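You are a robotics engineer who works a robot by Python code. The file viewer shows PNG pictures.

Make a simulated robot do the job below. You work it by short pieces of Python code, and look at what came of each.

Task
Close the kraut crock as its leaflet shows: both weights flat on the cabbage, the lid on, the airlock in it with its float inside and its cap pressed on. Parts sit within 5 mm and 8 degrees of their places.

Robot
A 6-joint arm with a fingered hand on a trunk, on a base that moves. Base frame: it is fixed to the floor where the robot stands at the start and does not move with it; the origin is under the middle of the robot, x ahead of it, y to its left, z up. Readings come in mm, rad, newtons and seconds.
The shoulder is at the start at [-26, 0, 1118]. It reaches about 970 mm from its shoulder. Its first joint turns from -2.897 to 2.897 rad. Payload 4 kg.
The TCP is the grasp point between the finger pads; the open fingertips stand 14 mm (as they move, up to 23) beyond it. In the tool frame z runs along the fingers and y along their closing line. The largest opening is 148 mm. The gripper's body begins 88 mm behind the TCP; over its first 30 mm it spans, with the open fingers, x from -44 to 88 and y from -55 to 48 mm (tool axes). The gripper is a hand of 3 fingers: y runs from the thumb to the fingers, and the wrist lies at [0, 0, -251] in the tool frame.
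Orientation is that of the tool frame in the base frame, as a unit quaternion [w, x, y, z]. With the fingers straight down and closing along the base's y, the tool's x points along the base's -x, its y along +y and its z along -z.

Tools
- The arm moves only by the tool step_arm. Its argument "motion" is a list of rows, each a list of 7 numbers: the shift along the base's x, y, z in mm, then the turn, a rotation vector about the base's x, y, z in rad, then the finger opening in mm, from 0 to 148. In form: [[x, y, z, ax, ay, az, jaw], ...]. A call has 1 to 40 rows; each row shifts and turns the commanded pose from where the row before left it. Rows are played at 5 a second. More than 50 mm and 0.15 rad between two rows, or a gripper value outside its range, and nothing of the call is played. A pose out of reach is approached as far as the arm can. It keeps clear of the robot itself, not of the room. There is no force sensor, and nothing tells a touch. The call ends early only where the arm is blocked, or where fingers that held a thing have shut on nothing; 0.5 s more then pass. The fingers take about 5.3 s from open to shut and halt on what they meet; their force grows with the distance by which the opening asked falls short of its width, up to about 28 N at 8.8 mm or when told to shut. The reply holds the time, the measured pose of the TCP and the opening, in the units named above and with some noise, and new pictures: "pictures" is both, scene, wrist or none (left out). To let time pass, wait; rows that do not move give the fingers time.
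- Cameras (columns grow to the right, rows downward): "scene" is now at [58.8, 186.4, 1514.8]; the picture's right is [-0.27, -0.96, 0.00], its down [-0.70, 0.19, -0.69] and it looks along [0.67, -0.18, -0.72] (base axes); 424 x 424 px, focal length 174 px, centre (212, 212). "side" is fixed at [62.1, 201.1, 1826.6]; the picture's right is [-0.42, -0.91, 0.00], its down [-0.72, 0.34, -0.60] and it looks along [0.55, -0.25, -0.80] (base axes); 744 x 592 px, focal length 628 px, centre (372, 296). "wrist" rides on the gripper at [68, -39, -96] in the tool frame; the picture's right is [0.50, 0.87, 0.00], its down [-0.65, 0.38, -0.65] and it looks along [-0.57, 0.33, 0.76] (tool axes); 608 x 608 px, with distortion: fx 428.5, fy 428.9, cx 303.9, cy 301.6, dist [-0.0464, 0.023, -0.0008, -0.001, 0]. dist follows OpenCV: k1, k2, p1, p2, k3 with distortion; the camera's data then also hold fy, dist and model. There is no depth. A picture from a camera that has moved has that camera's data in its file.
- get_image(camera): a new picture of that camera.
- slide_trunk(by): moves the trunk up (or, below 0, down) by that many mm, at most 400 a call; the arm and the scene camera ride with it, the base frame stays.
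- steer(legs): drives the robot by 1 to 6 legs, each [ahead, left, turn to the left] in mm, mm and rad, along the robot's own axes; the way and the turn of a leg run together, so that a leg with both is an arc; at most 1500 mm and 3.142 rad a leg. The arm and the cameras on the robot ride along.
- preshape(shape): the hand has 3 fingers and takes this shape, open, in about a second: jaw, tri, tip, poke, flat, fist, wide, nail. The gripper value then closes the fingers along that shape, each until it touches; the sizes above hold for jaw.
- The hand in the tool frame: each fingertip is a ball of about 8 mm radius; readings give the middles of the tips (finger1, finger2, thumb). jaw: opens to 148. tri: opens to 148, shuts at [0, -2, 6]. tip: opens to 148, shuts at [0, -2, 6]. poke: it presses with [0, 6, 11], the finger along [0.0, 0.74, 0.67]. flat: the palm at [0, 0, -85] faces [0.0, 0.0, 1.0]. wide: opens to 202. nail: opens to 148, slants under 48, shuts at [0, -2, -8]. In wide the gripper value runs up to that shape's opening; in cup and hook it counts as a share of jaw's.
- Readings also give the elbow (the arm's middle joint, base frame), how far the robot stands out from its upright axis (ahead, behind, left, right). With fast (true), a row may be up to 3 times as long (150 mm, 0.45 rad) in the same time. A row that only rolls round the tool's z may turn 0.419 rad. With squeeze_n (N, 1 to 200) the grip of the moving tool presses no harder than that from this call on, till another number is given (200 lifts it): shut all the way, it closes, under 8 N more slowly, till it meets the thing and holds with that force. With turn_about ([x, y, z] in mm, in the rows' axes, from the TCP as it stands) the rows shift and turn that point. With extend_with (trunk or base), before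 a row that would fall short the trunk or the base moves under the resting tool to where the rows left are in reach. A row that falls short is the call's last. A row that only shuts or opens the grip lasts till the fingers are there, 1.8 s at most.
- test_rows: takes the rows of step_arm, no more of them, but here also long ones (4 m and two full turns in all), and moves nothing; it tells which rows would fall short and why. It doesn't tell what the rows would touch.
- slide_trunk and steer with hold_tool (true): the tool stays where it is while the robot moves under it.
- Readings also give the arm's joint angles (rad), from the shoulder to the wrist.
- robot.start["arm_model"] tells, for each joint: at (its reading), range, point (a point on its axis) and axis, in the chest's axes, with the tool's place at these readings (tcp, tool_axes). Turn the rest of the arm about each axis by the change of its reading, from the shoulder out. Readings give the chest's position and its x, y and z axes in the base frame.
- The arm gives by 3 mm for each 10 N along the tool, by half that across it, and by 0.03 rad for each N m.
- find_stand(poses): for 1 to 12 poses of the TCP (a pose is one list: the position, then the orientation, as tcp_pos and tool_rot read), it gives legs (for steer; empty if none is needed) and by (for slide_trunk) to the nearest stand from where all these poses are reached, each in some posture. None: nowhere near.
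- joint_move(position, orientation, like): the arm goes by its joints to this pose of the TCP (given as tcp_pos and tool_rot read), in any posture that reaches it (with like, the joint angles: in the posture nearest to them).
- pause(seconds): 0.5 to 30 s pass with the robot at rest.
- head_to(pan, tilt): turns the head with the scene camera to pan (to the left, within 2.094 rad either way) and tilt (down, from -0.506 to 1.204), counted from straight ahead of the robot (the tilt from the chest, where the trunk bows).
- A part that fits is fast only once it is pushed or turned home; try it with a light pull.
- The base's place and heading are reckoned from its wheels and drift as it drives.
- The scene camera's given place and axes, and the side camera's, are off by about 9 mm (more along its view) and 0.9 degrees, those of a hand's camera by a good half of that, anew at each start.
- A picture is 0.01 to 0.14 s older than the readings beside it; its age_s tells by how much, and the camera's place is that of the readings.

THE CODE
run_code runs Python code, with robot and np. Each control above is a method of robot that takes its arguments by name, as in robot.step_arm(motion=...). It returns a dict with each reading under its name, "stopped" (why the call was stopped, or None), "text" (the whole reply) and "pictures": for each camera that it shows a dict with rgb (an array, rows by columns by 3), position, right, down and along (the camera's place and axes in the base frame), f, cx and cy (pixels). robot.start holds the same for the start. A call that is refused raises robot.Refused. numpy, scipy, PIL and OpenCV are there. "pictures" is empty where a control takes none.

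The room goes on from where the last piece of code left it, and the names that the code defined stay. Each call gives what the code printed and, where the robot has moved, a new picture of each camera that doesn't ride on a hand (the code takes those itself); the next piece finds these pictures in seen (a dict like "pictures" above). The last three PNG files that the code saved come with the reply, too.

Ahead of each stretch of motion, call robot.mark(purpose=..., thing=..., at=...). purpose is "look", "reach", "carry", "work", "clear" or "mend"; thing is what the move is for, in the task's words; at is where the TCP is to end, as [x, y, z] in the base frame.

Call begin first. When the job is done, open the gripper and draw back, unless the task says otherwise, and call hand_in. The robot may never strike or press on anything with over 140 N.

Request:
begin()

```text
The code runs in /workdir/runs/start0.
clock: 0.0
tcp_pos: [299.7, -283.1, 1251.4]
tool_rot: [0.0, -0.001, 1.0, 0.0]
width: 148.1
shape: jaw
fingertips: [[71.2, 40.8, 5.9], [-70.9, 42.0, 5.4], [-0.5, -82.5, 6.2]]
joint angles: [0.81, 0.024, 0.0, 1.506, 0.101, 1.515, -2.381]
elbow: [59.1, -35.6, 1484.2]
trunk travel left (down, up): [-268.0, 48.0]
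robot x, y, heading: [3.0, 0.7, 0.001]
stands out: [382.0, 282.0, 352.0, 374.0]
chest position: [-56.6, 0.3, 1123.2]
chest axes: [[0.9903, 0.0, -0.139], [0.0, 1.0, 0.0], [0.139, 0.0, 0.9903]]
head pan, tilt: [-0.269, 0.806]
at 0 s; pictures: scene, side
```

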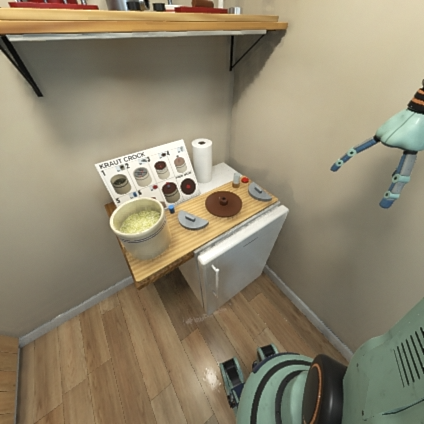

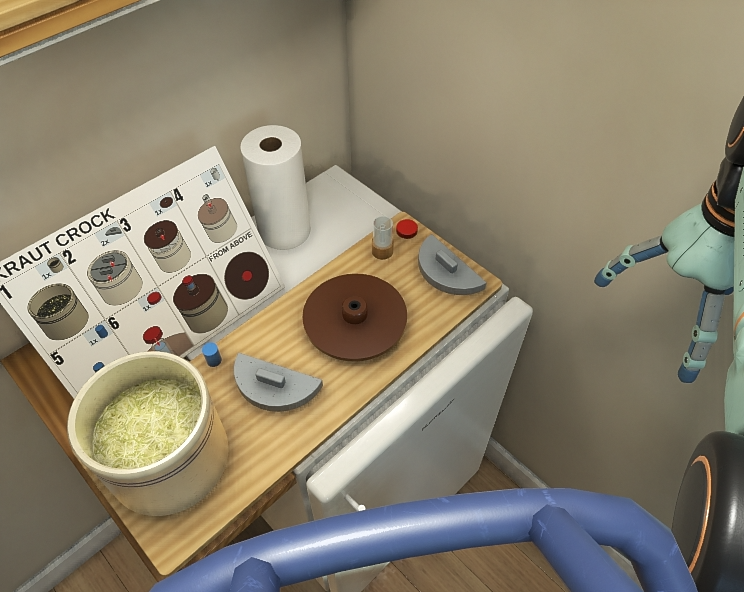

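```python
from PIL import Image
import cv2
print(robot.start.keys())
print(robot.start['arm_model'])
r=robot.get_image(camera='side'); side=r['pictures']['side']
print({k:v for k,v in side.items() if k!='rgb'})
def zoom(p,box,s,name):
    im=Image.fromarray(p['rgb']).crop(box); im=im.resize((int(im.width*s),int(im.height*s)),Image.BICUBIC); im.save(name)
zoom(side,(0,130,300,400),4,'a.png')
zoom(side,(180,190,520,430),4,'b.png')
r=robot.get_image(camera='wrist'); w=r['pictures']['wrist']
print({k:v for k,v in w.items() if k!='rgb'})
Image.fromarray(w['rgb']).save('c.png')
```

```text
dict_keys(['stopped', 'text', 'clock', 'tcp_pos', 'tool_rot', 'width', 'shape', 'fingertips', 'joint angles', 'elbow', 'trunk travel left (down, up)', 'robot x, y, heading', 'stands out', 'chest position', 'chest axes', 'head pan, tilt', 'pictures', 'arm_model'])
{'at': [0.80913, 0.02374, 0.0, 1.50639, 0.10123, 1.51477, -2.38115], 'range': [[-2.86234, 2.86234], [-1.46608, 2.05949], [0.0, 0.0], [0.03491, 2.56563], [-2.86234, 2.86234], [-2.00713, 2.00713], [-3.00197, 3.00197]], 'point': [[30.0, 0.0, -167.5], [30.0, 0.0, 0.0], [31.8, -1.9, 112.3], [62.3, -33.9, 373.4], [137.5, -112.8, 415.9], [299.6, -282.7, 425.5], [309.3, -282.7, 356.1]], 'axis': [[0.0, 0.0, -1.0], [0.7237, 0.6901, 0.0], [0.0, 0.0, 0.0], [0.7237, 0.6901, 0.0], [0.6895, -0.7231, 0.0407], [0.7172, 0.6896, 0.1009], [0.1395, -0.0001, -0.9902]], 'slides': [False, False, False, False, False, False, False], 'tcp': [334.5, -282.7, 177.2], 'tool_axes': [[-0.9902, -0.0004, -0.1395], [-0.0004, 1.0, -0.0001], [0.1395, -0.0001, -0.9902]]}
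{'position': array([  62.1,  201.1, 1826.6]), 'right': array([-0.4213, -0.9069,  0.    ]), 'down': array([-0.7241,  0.3364, -0.6021]), 'along': array([ 0.5461, -0.2537, -0.7984]), 'f': 628.3, 'cx': 372.0, 'cy': 296.0, 'age_s': 0.022}
{'position': array([ 232.1, -322.3, 1347. ]), 'right': array([-0.4999,  0.8661, -0.0011]), 'down': array([0.6553, 0.3791, 0.6533]), 'along': array([ 0.5663,  0.3259, -0.7571]), 'f': 428.5, 'cx': 303.9, 'cy': 301.6, 'fy': 428.9, 'dist': array([-0.0464,  0.023 , -0.0008, -0.001 ,  0.    ]), 'model': 'radial', 'age_s': 0.03}
at 0 s; pictures: a.png, b.png, c.png
```

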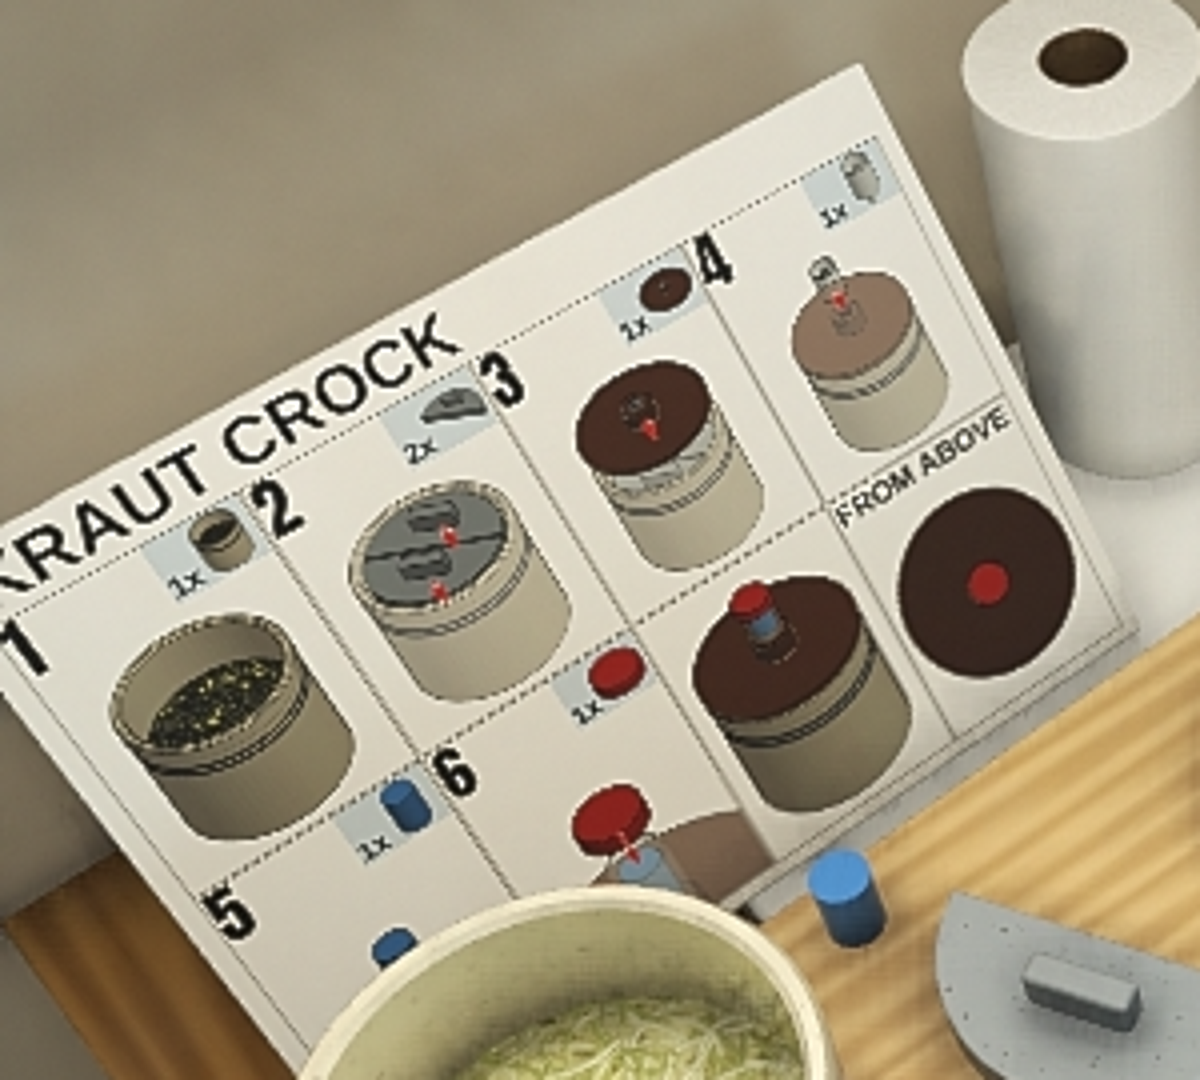

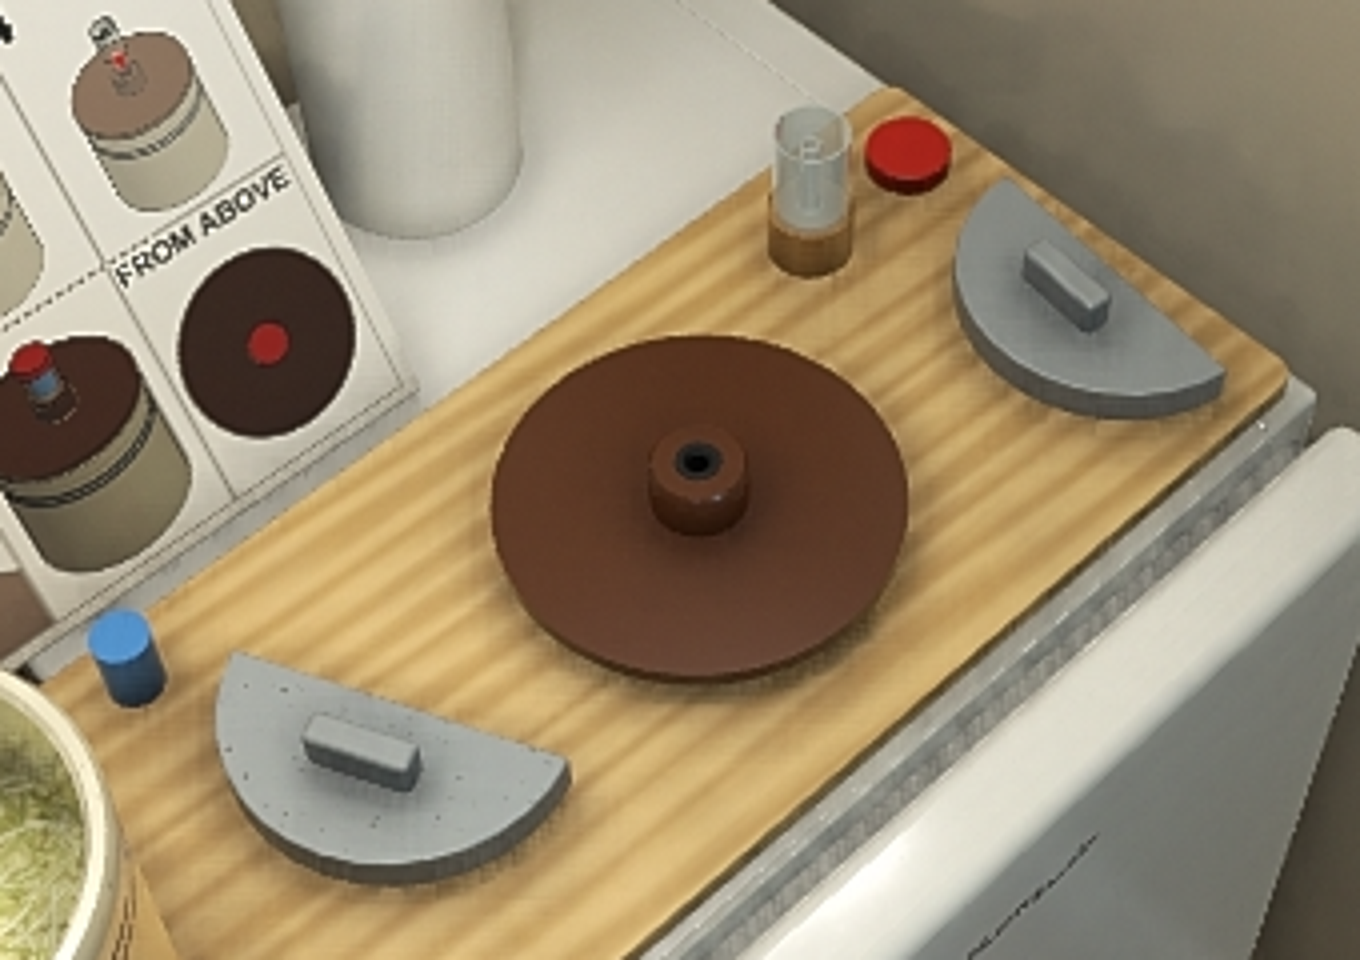

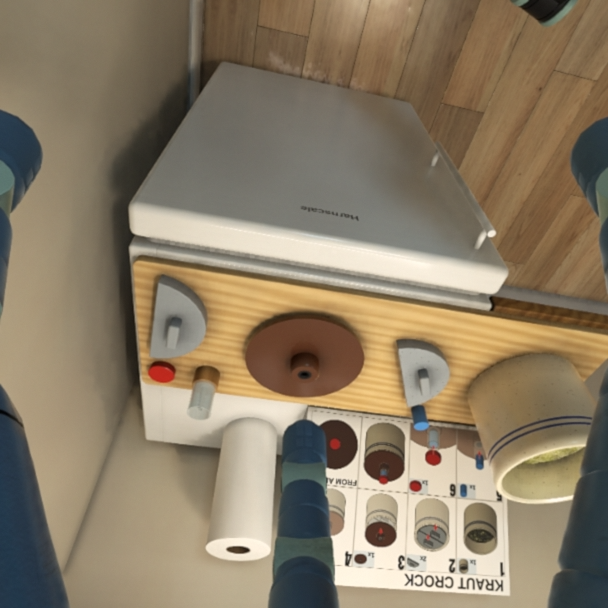

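```python
from scipy.spatial.transform import Rotation as R
from scipy.optimize import least_squares
np.set_printoptions(precision=2,suppress=True)
def ray(p,u,v):
    if 'dist' in p:
        K=np.array([[p['f'],0,p['cx']],[0,p.get('fy',p['f']),p['cy']],[0,0,1]])
        x,y=cv2.undistortPoints(np.array([[[u,v]]],float),K,np.array(p['dist'],float))[0,0]
    else:
        x=(u-p['cx'])/p['f'];y=(v-p['cy'])/p['f']
    d=np.array(p['along'])+x*np.array(p['right'])+y*np.array(p['down'])
    return np.array(p['position'],float),d/np.linalg.norm(d)
def proj(p,X):
    X=np.atleast_2d(X).astype(float)-p['position']
    z=X@p['along'];x=X@p['right']/z;y=X@p['down']/z
    if 'dist' in p:
        k1,k2,p1,p2,k3=p['dist'];r2=x*x+y*y;s=1+k1*r2+k2*r2*r2+k3*r2**3
        x,y=x*s+2*p1*x*y+p2*(r2+2*x*x),y*s+p1*(r2+2*y*y)+2*p2*x*y
    return np.c_[p['cx']+p['f']*x,p['cy']+p.get('fy',p['f'])*y]
def tri(obs):
    A=np.zeros((3,3));b=np.zeros(3)
    for p,u,v in obs:
        o,d=ray(p,u,v);M=np.eye(3)-np.outer(d,d);A+=M;b+=M@o
    X=np.linalg.solve(A,b)
    return X,[np.round(proj(p,X)[0]-[u,v],1) for p,u,v in obs]
def onz(p,u,v,z):
    o,d=ray(p,u,v);return o+d*(z-o[2])/d[2]
def avg(cam,n=6):
    ps=[robot.get_image(camera=cam)['pictures'][cam] for i in range(n)]
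    p=dict(ps[-1]);p['rgb']=np.mean([q['rgb'].astype(float) for q in ps],0).round().astype(np.uint8)
    for k in ['position','right','down','along']: p[k]=np.mean([q[k] for q in ps],0)
    return p
from PIL import ImageDraw
def zoom(p,box,s,name,pts=None,grid=True):
    im=Image.fromarray(p['rgb']).crop(box); im=im.resize((int(im.width*s),int(im.height*s)),Image.BICUBIC)
    d=ImageDraw.Draw(im)
    if grid:
        st=10 if s>=5 else (20 if s>=2.5 else 50)
        for u in range((box[0]//st+1)*st,box[2],st):
            x=(u-box[0]+.5)*s;d.line([x,0,x,8],fill=(255,255,0));d.text((x+2,8),str(u),fill=(255,255,0))
        for v in range((box[1]//st+1)*st,box[3],st):
            y=(v-box[1]+.5)*s;d.line([0,y,8,y],fill=(255,255,0));d.text((10,y-5),str(v),fill=(255,255,0))
    if pts is not None:
        for u,v in pts:
            x=(u-box[0]+.5)*s;y=(v-box[1]+.5)*s;d.ellipse([x-1.2,y-1.2,x+1.2,y+1.2],fill=(0,255,0))
    im.save(name)
side0=avg('side');w0=avg('wrist');sc0=avg('scene')
print(robot.get_image(camera='side')['text'])
zoom(w0,(120,240,380,440),5,'a.png')
zoom(w0,(370,320,608,520),5,'b.png')
im=Image.fromarray(w0['rgb']).crop((300,400,520,600)).rotate(180).resize((1100,1000),Image.BICUBIC);im.save('c.png')
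```

```text
taken
at 0 s; pictures: a.png, b.png, c.png
```

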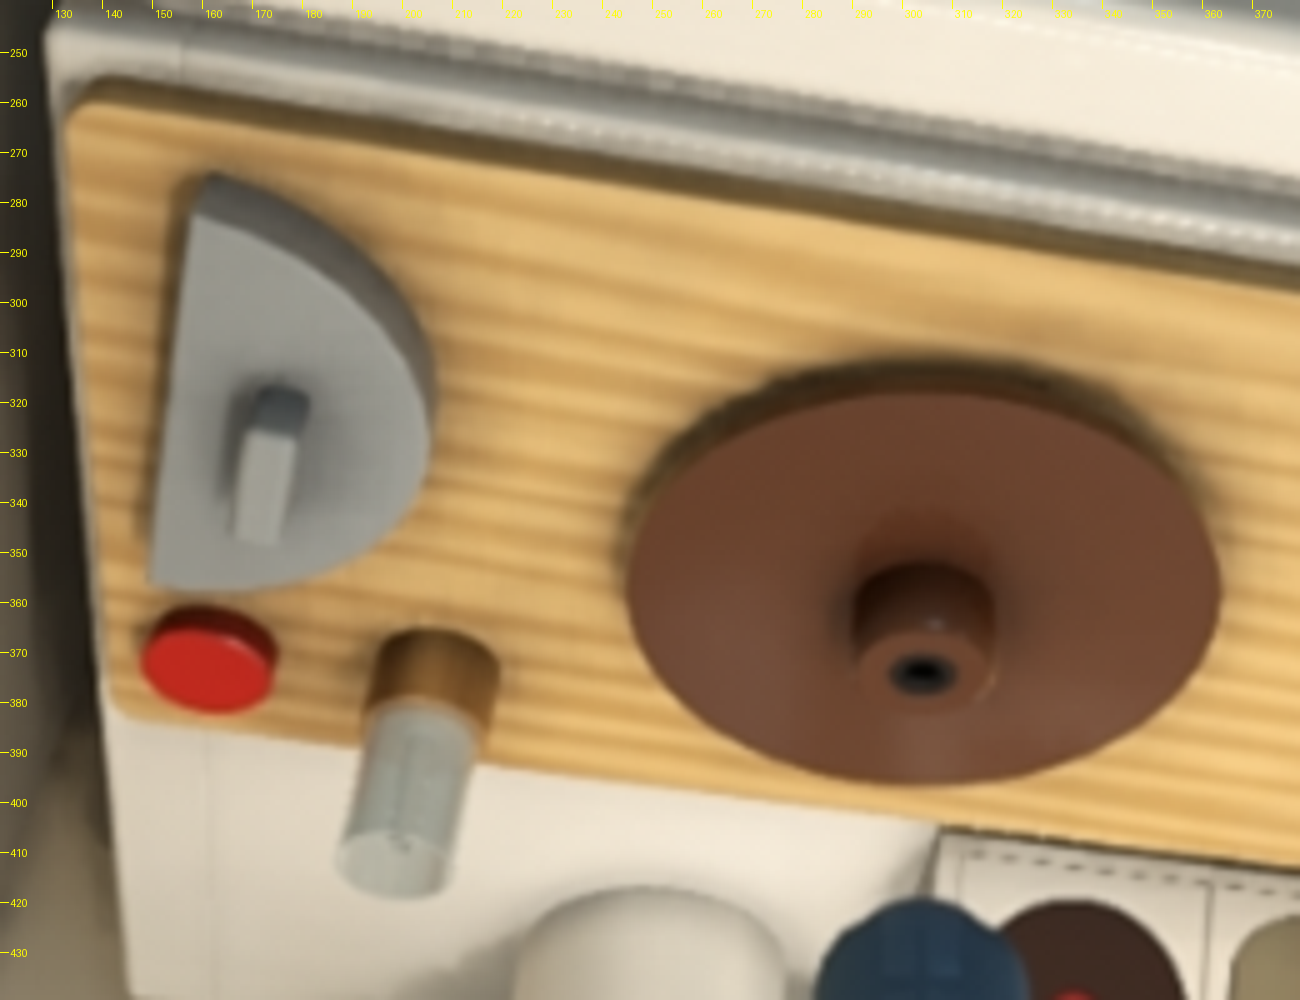

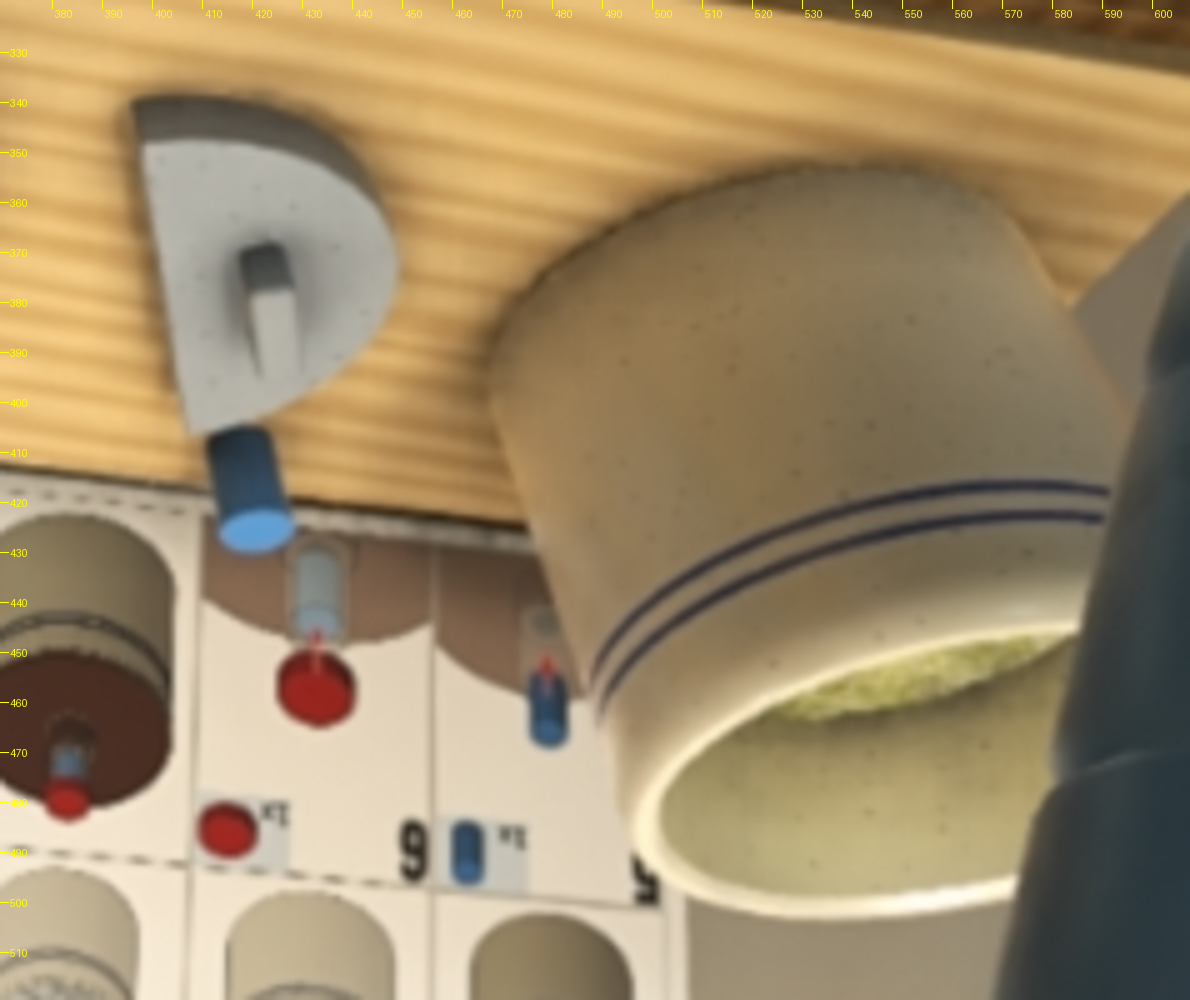

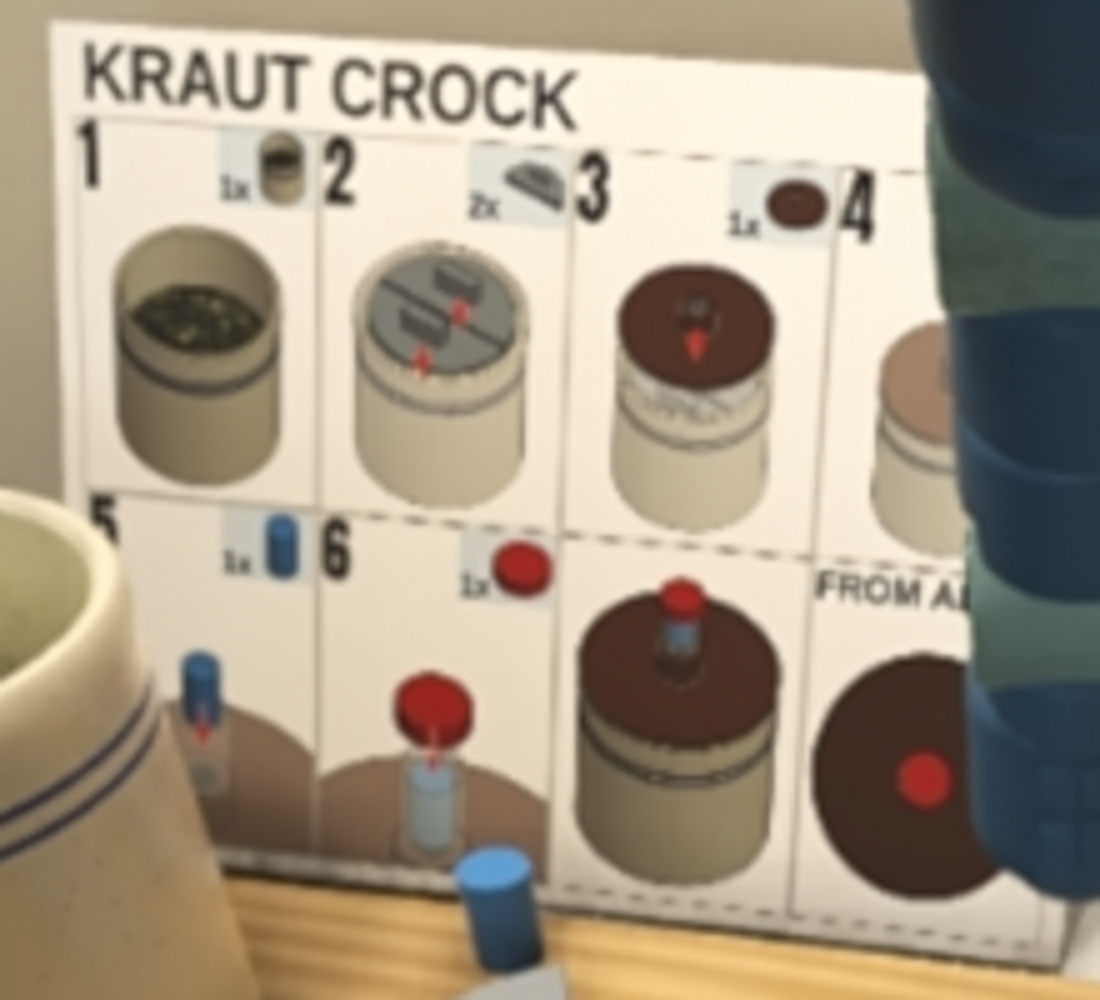

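```python
zoom(side0,(290,195,520,375),6,'a.png')
zoom(side0,(180,320,340,430),7,'b.png')
zoom(side0,(50,335,250,530),6,'c.png')
```

```text
at 0 s; pictures: a.png, b.png, c.png
```

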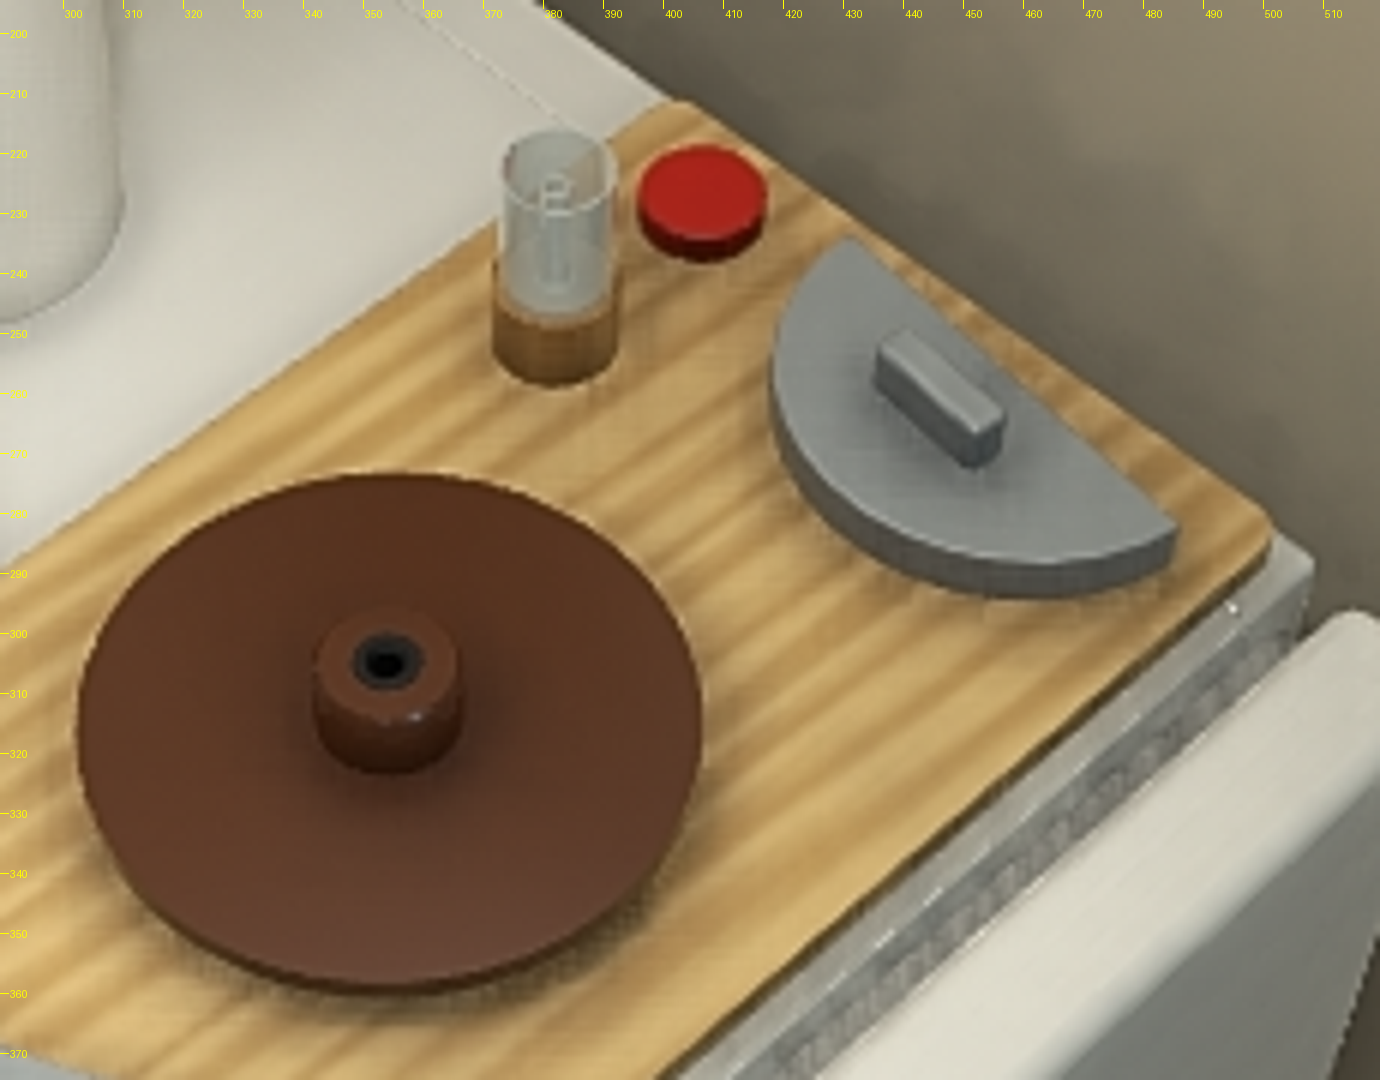

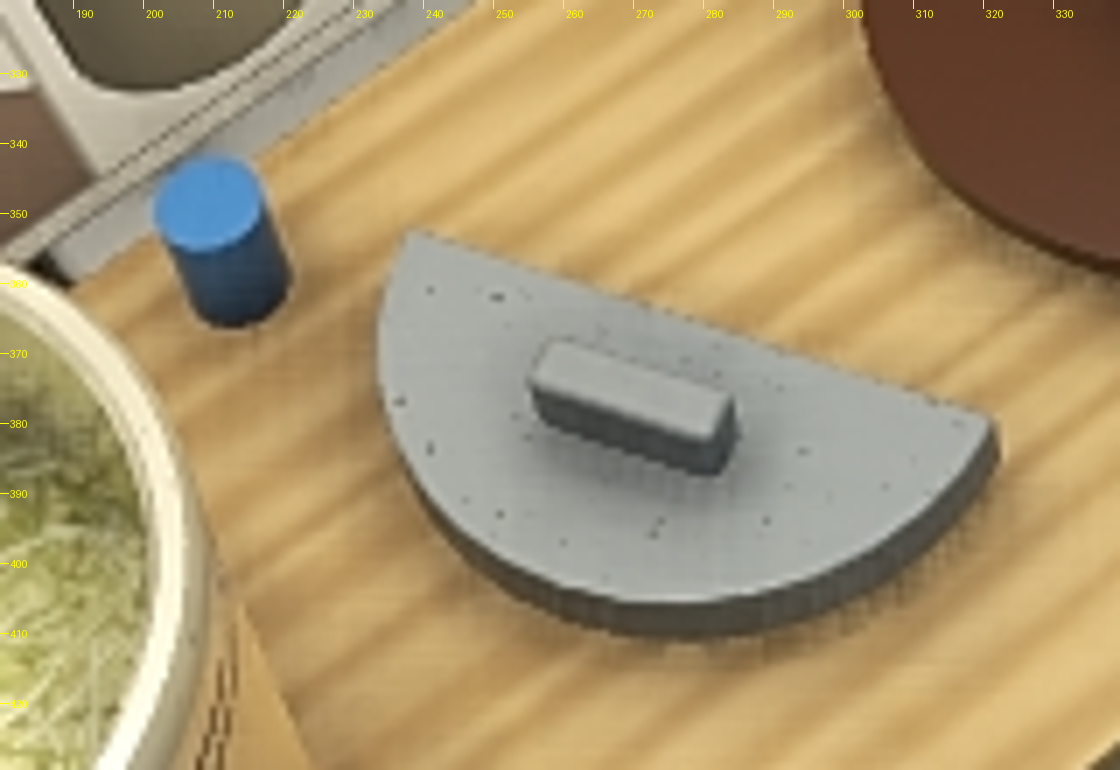

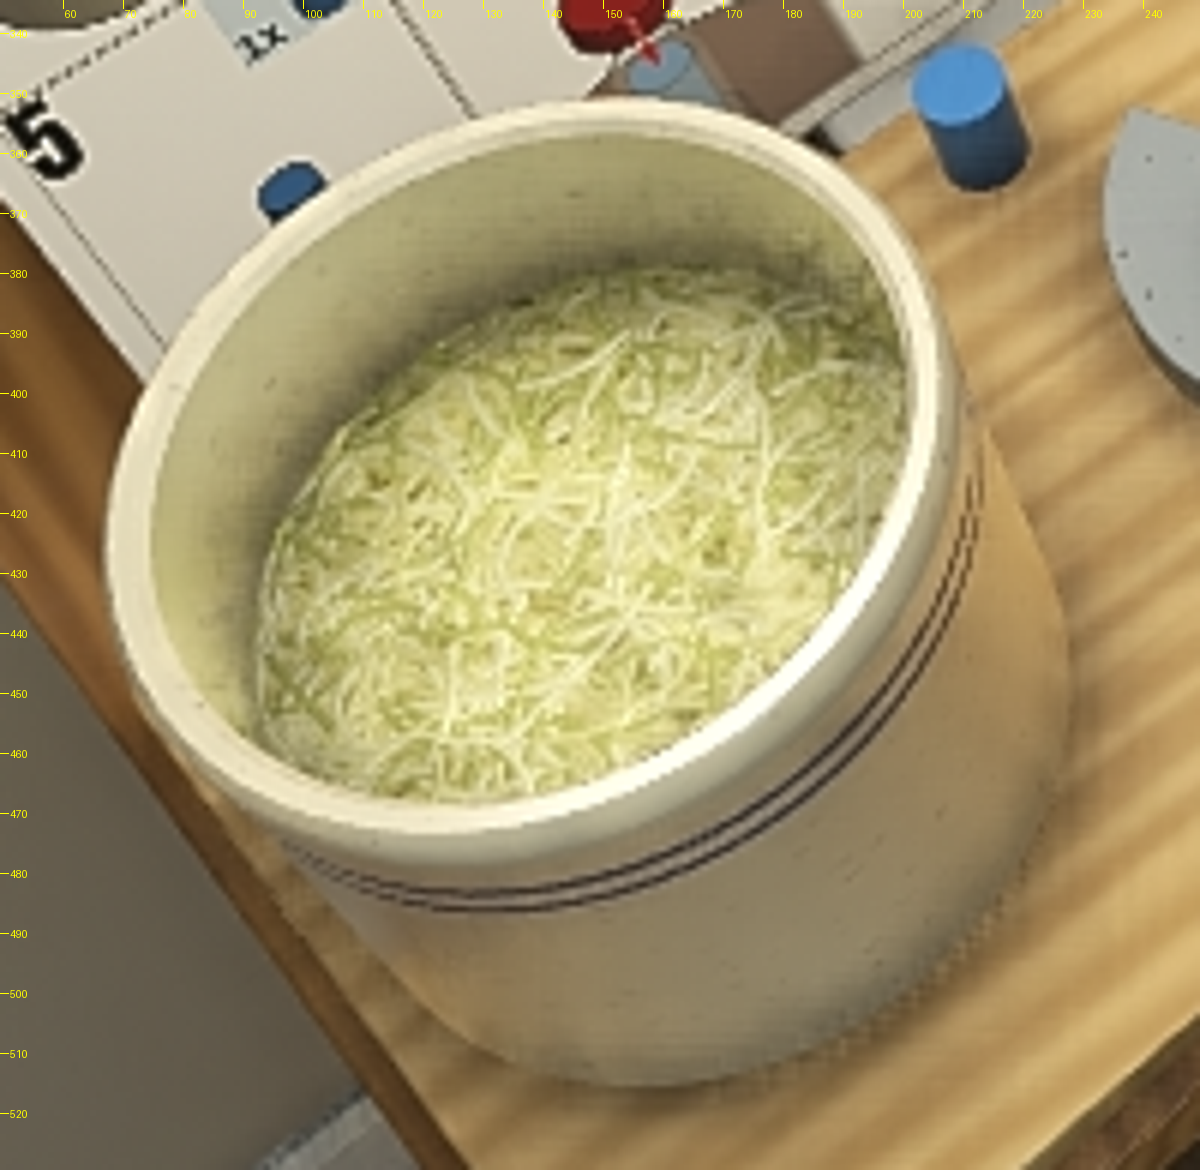

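```python
def px(box,s,x,y): return (box[0]+x/s-.5,box[1]+y/s-.5)
SA=lambda x,y:px((290,195),6,x,y); SB=lambda x,y:px((180,320),7,x,y); SC=lambda x,y:px((50,335),6,x,y)
WA=lambda x,y:px((120,240),5,x,y); WB=lambda x,y:px((370,320),5,x,y)
F={'hole':(SA(387,661),WA(922,674)),
'cap':(SA(702,192),WA(208,670)),
'airtop':(SA(558,171),WA(394,864)),
'B_far':(SA(850,233),WA(148,582)),
'B_near':(SA(1180,524),WA(193,211)),
'B_h':(SA(940,381),WA(264,487)),
'A_far':(SB(410,229),WB(190,437)),
'A_near':(SB(996,419),WB(141,143)),
'A_h':(SB(631,389),WB(276,332)),
'float':(SB(209,203),WB(257,530)),
}
for k,(s,w) in F.items():
    print(k,*tri([(side0,*s),(w0,*w)]))
print(sc0['position'],sc0['right'],sc0['down'],sc0['along'])
zoom(sc0,(90,130,300,300),6,'a.png')
```

```text
hole [691.96 -55.24 904.64] [array([-0. , -1.6]), array([ 1.2, -1.4])]
cap [ 855.58 -247.47  866.97] [array([ 0.2, -1.1]), array([ 1.1, -1. ])]
airtop [ 824.44 -176.09  939.5 ] [array([ 0.3, -1.5]), array([ 1.4, -1.3])]
B_far [ 808.63 -279.83  877.35] [array([ 0.2, -1.2]), array([ 1.1, -1. ])]
B_near [ 650.44 -314.44  878.89] [array([ 0. , -0.8]), array([ 0.8, -0.8])]
B_h [ 721.65 -264.11  899.93] [array([ 0.1, -1.3]), array([ 1.2, -1.1])]
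A_far [698.44 166.54 883.71] [array([-0.2, -2.2]), array([ 1.3, -1.7])]
A_near [584.92  53.61 883.43] [array([-0.3, -1.8]), array([ 1.1, -1.5])]
A_h [618.82 133.07 903.63] [array([-0.3, -2.1]), array([ 1.2, -1.6])]
float [716.99 210.15 898.3 ] [array([-0.2, -2.2]), array([ 1.2, -1.6])]
[  58.8  186.4 1514.8] [-0.27 -0.96  0.  ] [-0.7   0.19 -0.69] [ 0.67 -0.18 -0.72]
at 0 s; pictures: a.png
```

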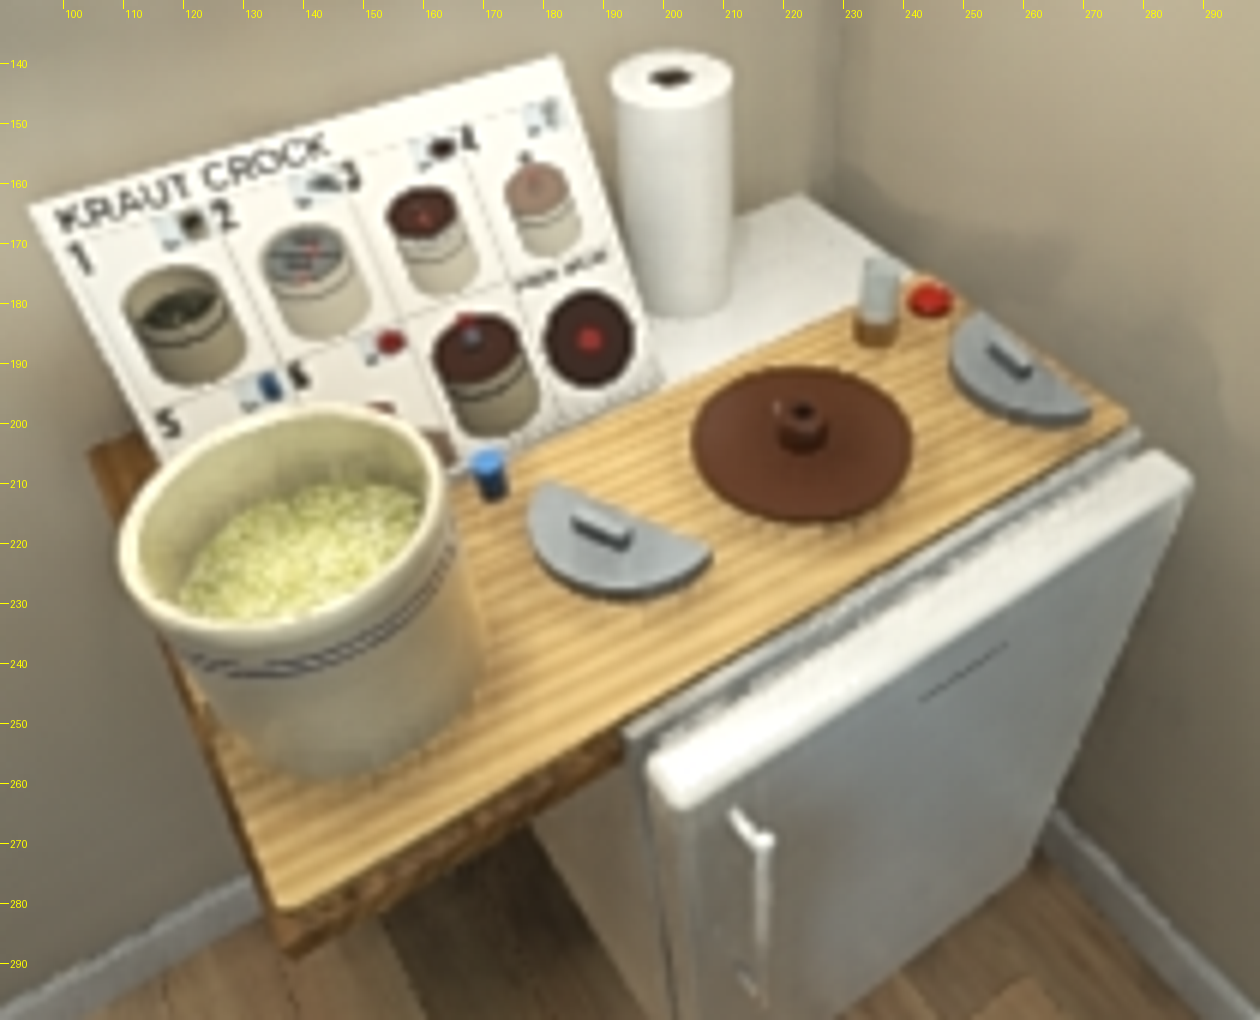

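```python
def circ(c,r,n=60):
    t=np.linspace(0,2*np.pi,n,endpoint=False);return np.c_[c[0]+r*np.cos(t),c[1]+r*np.sin(t),np.full(n,c[2])]
def fitcirc(obs,x0,fixz=None,fixr=None):
    def f(x):
        z=x[2] if fixz is None else fixz; rr=x[3] if fixr is None else fixr
        return [np.linalg.norm(onz(p,u,v,z)[:2]-x[:2])-rr for p,u,v in obs]+[1e-4*(x[2]-z),1e-4*(x[3]-rr)]
    s=least_squares(f,x0);return s.x,np.std(s.fun)
rin=[(side0,*SC(*q)) for q in [(150,530),(185,400),(300,255),(450,162),(610,133),(760,168),(870,270),(910,400),(885,525),(810,640),(680,735),(540,790),(420,801),(290,768),(190,675)]]
rinw=[(w0,*WB(*q)) for q in [(660,810),(690,755),(780,700),(900,660),(1050,633),(700,872),(830,898),(960,888)]]
print('rim in',fitcirc(rin+rinw,[550,330,1030,90]))
cab=[(side0,*SC(*q)) for q in [(258,700),(258,600),(290,500),(350,420),(450,340),(560,285),(680,268),(790,280)]]
for z in [960,970,980,990,1000]: print('cab',fitcirc(cab,[550,330,z,90],fixz=z,fixr=86))
lid=[(side0,*SA(*q)) for q in [(78,730),(150,565),(390,473),(620,555),(703,720),(620,905),(390,985),(160,905)]]+[(w0,*WA(*q)) for q in [(627,580),(720,445),(920,393),(1130,452),(1221,590),(1130,728),(920,786),(720,727)]]
print('lid',fitcirc(lid,[690,-55,880,95]))
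print('board corner near right',tri([(side0,*SA(1272,520)),(w0,*WA(72,108))]))
print('board corner far right',tri([(side0,*SA(680,100)),(w0,*WA(115,712))]))
print('fridge far right',tri([(side0,336,166),(w0,146,439)]))
print('towel',tri([(side0,270.5,144),(w0,238,549)]))
print('leaflet tl',tri([(sc0,94.5,163),(w0,510,595)]))
print('leaflet tr',tri([(sc0,182,139),(side0,215,146)]))
print('wall floor', onz(side0,487,455,0),onz(side0,525,487,0),onz(sc0,268,276,0),onz(sc0,345,358,0),onz(w0,203,10,0),onz(w0,200,80,0))
print('back wall floor', onz(sc0,22,346,0),onz(sc0,130,286,0))
print('door',tri([(side0,515,298),(w0,132,232)]),tri([(side0,310,482),(w0,497,293)]), tri([(side0,360,508),(w0,492,234)]))
print('shelf',tri([(side0,0,66),(sc0,75,41)]))
zoom(sc0,(0,0,424,424),3,'a.png')
```

```text
rim in (array([ 563.82,  325.59, 1035.89,   85.96]), np.float64(3.5952807620797413))
cab (array([567.22, 328.4 , 960.  ,  86.  ]), np.float64(0.5956314726745269))
cab (array([560.25, 326.46, 970.  ,  86.  ]), np.float64(0.5690851867387798))
cab (array([553.28, 324.53, 980.  ,  86.  ]), np.float64(0.6421866462252868))
cab (array([546.31, 322.6 , 990.  ,  86.  ]), np.float64(0.7824937897334266))
cab (array([ 539.34,  320.67, 1000.  ,   86.  ]), np.float64(0.9567672678535943))
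lid (array([689.99, -54.69, 878.47,  96.41]), np.float64(2.539941594571971))
board corner near right (array([ 653.35, -355.31,  855.27]), [array([ 0. , -0.6]), array([ 0.6, -0.6])])
board corner far right (array([ 910.51, -267.31,  854.78]), [array([ 0.3, -1.6]), array([ 1.5, -1.3])])
fridge far right (array([1126.92, -201.9 ,  836.06]), [array([ 0.6, -2.2]), array([ 2. , -1.7])])
towel (array([ 979.55,  -19.49, 1071.74]), [array([ 0.5, -1.9]), array([ 1.5, -1.7])])
leaflet tl (array([ 866.91,  506.95, 1104.5 ]), [array([0.1, 0.3]), array([-0.1,  0.8])])
leaflet tr (array([ 919.3 ,   96.08, 1145.48]), [array([ 1.3, -0.2]), array([-3.9,  1.2])])
wall floor [ 611.07 -441.65    0.  ] [ 477.85 -491.77    0.  ] [ 566.18 -470.31    0.  ] [ -78.09 -696.99   -0.  ] [ 491.81 -481.68    0.  ] [ 657.   -425.75    0.  ]
back wall floor [ 568.1 1412.2    0. ] [799.87 710.46   0.  ]
door (array([ 622.96, -372.17,  831.18]), [array([-0. , -1.8]), array([ 1.8, -1.8])]) (array([438.72, 136.29, 849.97]), [array([-0.6, -1.9]), array([ 1.2, -1.7])]) (array([377.36,  77.17, 816.49]), [array([-0.7, -1.6]), array([ 1.1, -1.6])])
shelf (array([ 644.09,  310.04, 1502.82]), [array([-21.9,  12.6]), array([10. , -2.7])])
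at 0 s; pictures: a.png
```

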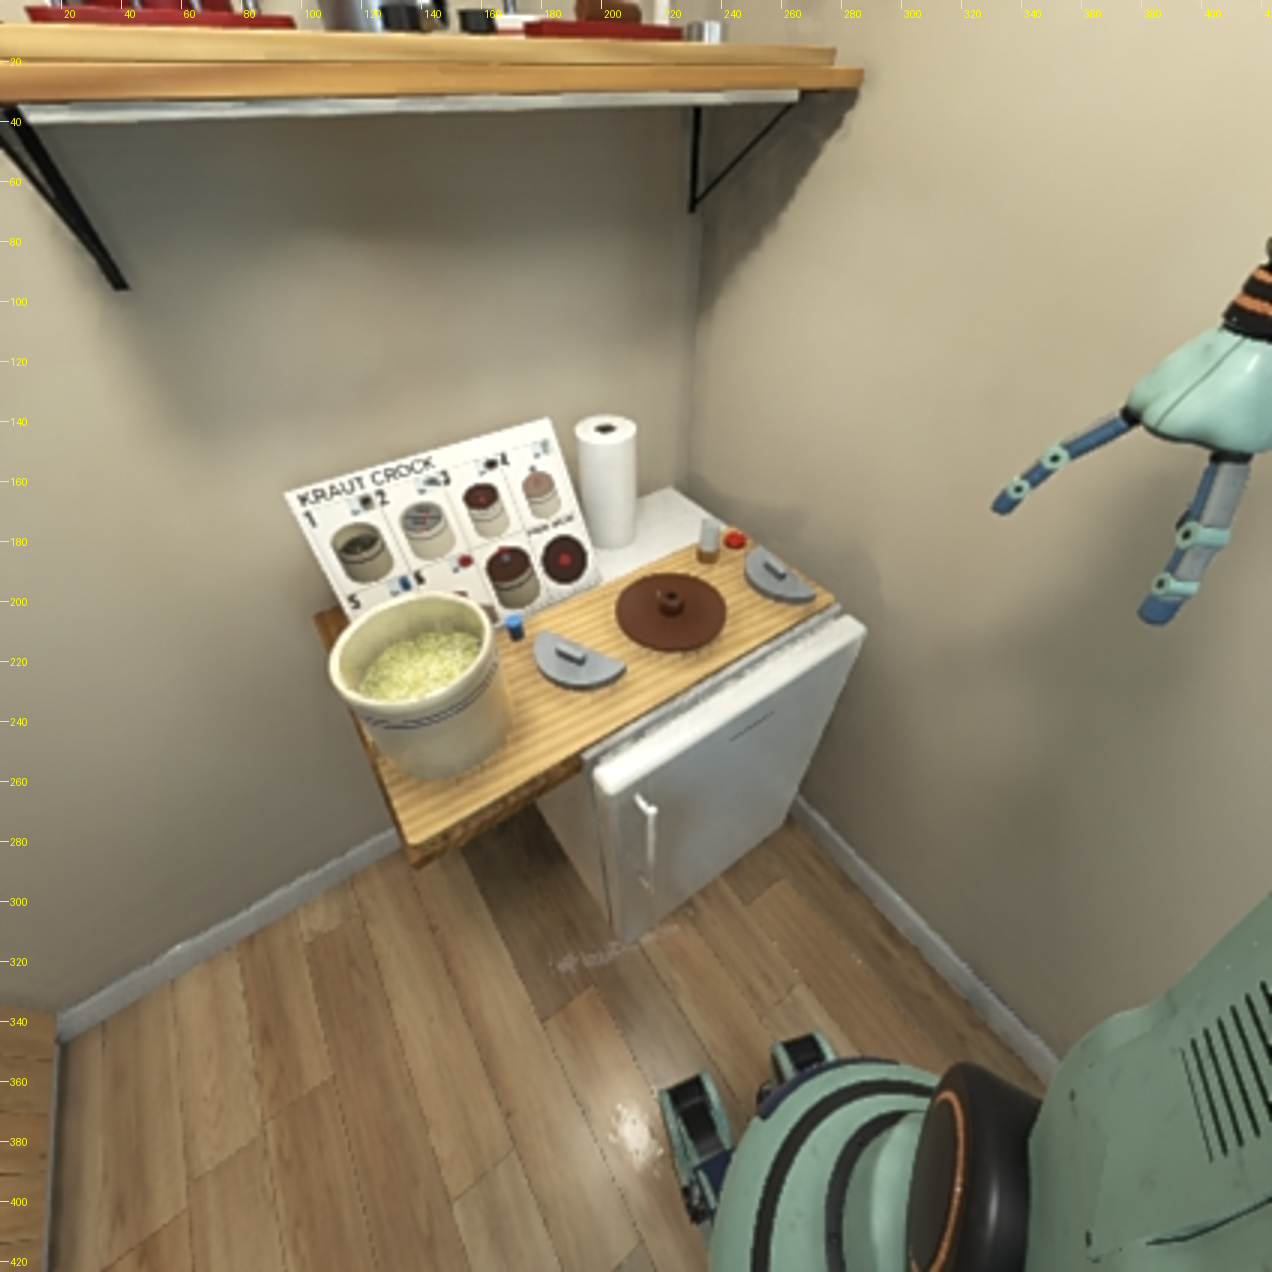

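```python
R0=R.from_matrix(np.array([[-1,0,0],[0,1,0],[0,0,-1.]]).T)
def Rpsi(deg): return R.from_euler('z',deg,degrees=True)*R0
def q(Rm): x,y,z,w=Rm.as_quat();return [float(w),float(x),float(y),float(z)]
def unq(qq): return R.from_quat([qq[1],qq[2],qq[3],qq[0]])
P={'A':([619,133,897],45),'B':([721,-264,895],12),'lid':([692,-55,895],0),'air':([824,-176,920],0),'airup':([824,-176,1000],0),'cap':([855,-247,868],0),'float':([717,210,890],0),'cr1':([563,326,1000],90),'cr2':([590,326,1000],-90),'top':([563,326,1210],0)}
for k,(p,a) in P.items():
    r=robot.find_stand(poses=[p+q(Rpsi(a))]);print(k,r['text'])
r=robot.find_stand(poses=[p+q(Rpsi(a)) for p,a in P.values()]);print(r)
for z in [0,150]: print(onz(sc0,220,363,z),onz(sc0,235,358,z),onz(sc0,258,348,z),onz(sc0,273,344,z))
print(tri([(sc0,265,346),(w0,548,26)]))
for k in ['A','B','cap','top']:
    p,a=P[k];d=np.array(p)-robot.start['tcp_pos']
    print(k,robot.test_rows(motion=[[*d,0,0,np.radians(a),60]])['text'])
```

```text
A legs: [[75.0, 75.0, 0.0]]
by: 0.0
B legs: [[225.0, -225.0, 0.0]]
by: 0.0
lid legs: [[150.0, 0.0, 0.0]]
by: 0.0
air legs: [[225.0, -225.0, 0.0]]
by: 0.0
airup legs: [[225.0, -225.0, 0.0]]
by: 0.0
cap legs: [[225.0, -225.0, 0.0]]
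by: 0.0
float legs: [[225.0, 375.0, 0.0]]
by: 0.0
cr1 legs: [[150.0, 0.0, 0.0]]
by: 0.0
cr2 legs: [[150.0, 0.0, 0.0]]
by: 0.0
top legs: [[150.0, 300.0, 0.0]]
by: 0.0
{'stopped': None, 'text': 'legs: None\nby: None', 'legs': None, 'by': None, 'pictures': {}}
[119.04 115.29   0.  ] [116.64  11.24   0.  ] [ 124.38 -160.19    0.  ] [ 116.9  -270.84    0.  ]
[113.07 122.33 150.  ] [110.91  28.59 150.  ] [ 117.89 -125.87  150.  ] [ 111.14 -225.56  150.  ]
(array([120.48, -17.63, 713.35]), [array([-5.1, -8.5]), array([ 15.5, -26.5])])
A every row is in reach
fingertips at the last pose, as now bent (base frame): [[540.0, 112.0, 891.0], [640.0, 213.0, 891.0], [677.0, 75.0, 891.0]]
B would fall short: row 1 (row 1: the arm is stretched; short by 106.0 mm and 0.035 rad; no clear posture reaches the last pose from here; it does with the base 200.0 mm ahead and 0.0 to the left; it does with the tool turned by [-0.279, -0.436, 0.0] rad about the base axes; with extend_with the robot looks for a place from which the rows are in reach)
fingertips at the last pose, as now bent (base frame): [[643.0, -238.0, 889.0], [782.0, -209.0, 889.0], [738.0, -344.0, 889.0]]
cap would fall short: row 1 (row 1: the arm is stretched; short by 272.0 mm and 0.0 rad; no clear posture reaches the last pose from here; it does with the base 300.0 mm ahead and 0.0 to the left; with extend_with the robot looks for a place from which the rows are in reach)
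fingertips at the last pose, as now bent (base frame): [[784.0, -206.0, 862.0], [926.0, -206.0, 862.0], [855.0, -329.0, 862.0]]
top would fall short: row 1 (row 1: the arm is stretched; short by 47.0 mm and 0.0 rad; no clear posture reaches the last pose from here; it does with the base 71.0 mm ahead and 71.0 to the left; it does with the tool turned by [0.367, -0.367, 0.0] rad about the base axes; with extend_with the robot looks for a place from which the rows are in reach)
fingertips at the last pose, as now bent (base frame): [[492.0, 367.0, 1204.0], [634.0, 367.0, 1204.0], [563.0, 244.0, 1204.0]]
at 0 s; pictures: scene, side
```

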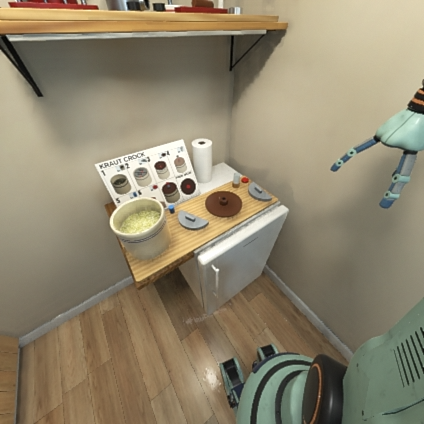

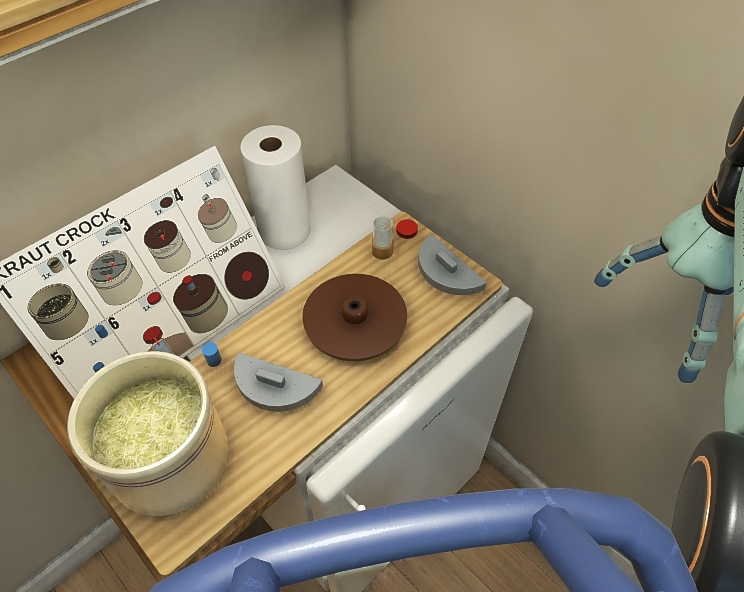

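```python
zoom(sc0,(190,300,424,424),5,'a.png')
zoom(w0,(420,0,608,130),5,'b.png')
for z in [0,200,450,700]: print(z,onz(w0,548,26,z),onz(w0,512,2,z),onz(w0,576,2,z),onz(sc0,228,360,z),onz(sc0,265,346,z))
for pp in [[[824,-176,920],[563,326,1100]],[[790,-176,920],[563,326,1160]],[[824,-176,920],[717,210,890]],[[800,-100,920]],[[820,-50,920]],[[820,-100,920]],[[790,0,920]]]:
    print(pp,robot.find_stand(poses=[p+q(Rpsi(0)) for p in pp])['text'])
```

```text
0 [ 55.5  338.66   0.  ] [ 67.21 212.73   0.  ] [-18.1  358.59   0.  ] [119.36  59.64   0.  ] [ 121.58 -211.82    0.  ]
200 [ 81.72 240.52 200.  ] [ 91.69 133.29 200.  ] [ 19.05 257.49 200.  ] [111.37  76.38 200.  ] [ 113.29 -159.25  200.  ]
450 [114.5  117.85 450.  ] [122.29  33.99 450.  ] [ 65.49 131.12 450.  ] [101.37  97.3  450.  ] [102.93 -93.52 450.  ]
700 [147.28  -4.82 700.  ] [152.9  -65.31 700.  ] [111.92   4.75 700.  ] [ 91.38 118.22 700.  ] [ 92.57 -27.8  700.  ]
[[824, -176, 920], [563, 326, 1100]] legs: [[150.0, -75.0, 0.0], [0.0, 0.0, 1.571]]
by: 0.0
[[790, -176, 920], [563, 326, 1160]] legs: [[150.0, -75.0, 0.0]]
by: 0.0
[[824, -176, 920], [717, 210, 890]] legs: [[225.0, -225.0, 0.0]]
by: 0.0
[[800, -100, 920]] legs: [[225.0, -225.0, 0.0]]
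by: 0.0
[[820, -50, 920]] legs: [[225.0, -225.0, 0.0]]
by: 0.0
[[820, -100, 920]] legs: [[225.0, -225.0, 0.0]]
by: 0.0
[[790, 0, 920]] legs: [[225.0, -225.0, 0.0]]
by: 0.0
at 0 s; pictures: scene, side, a.png, b.png
```

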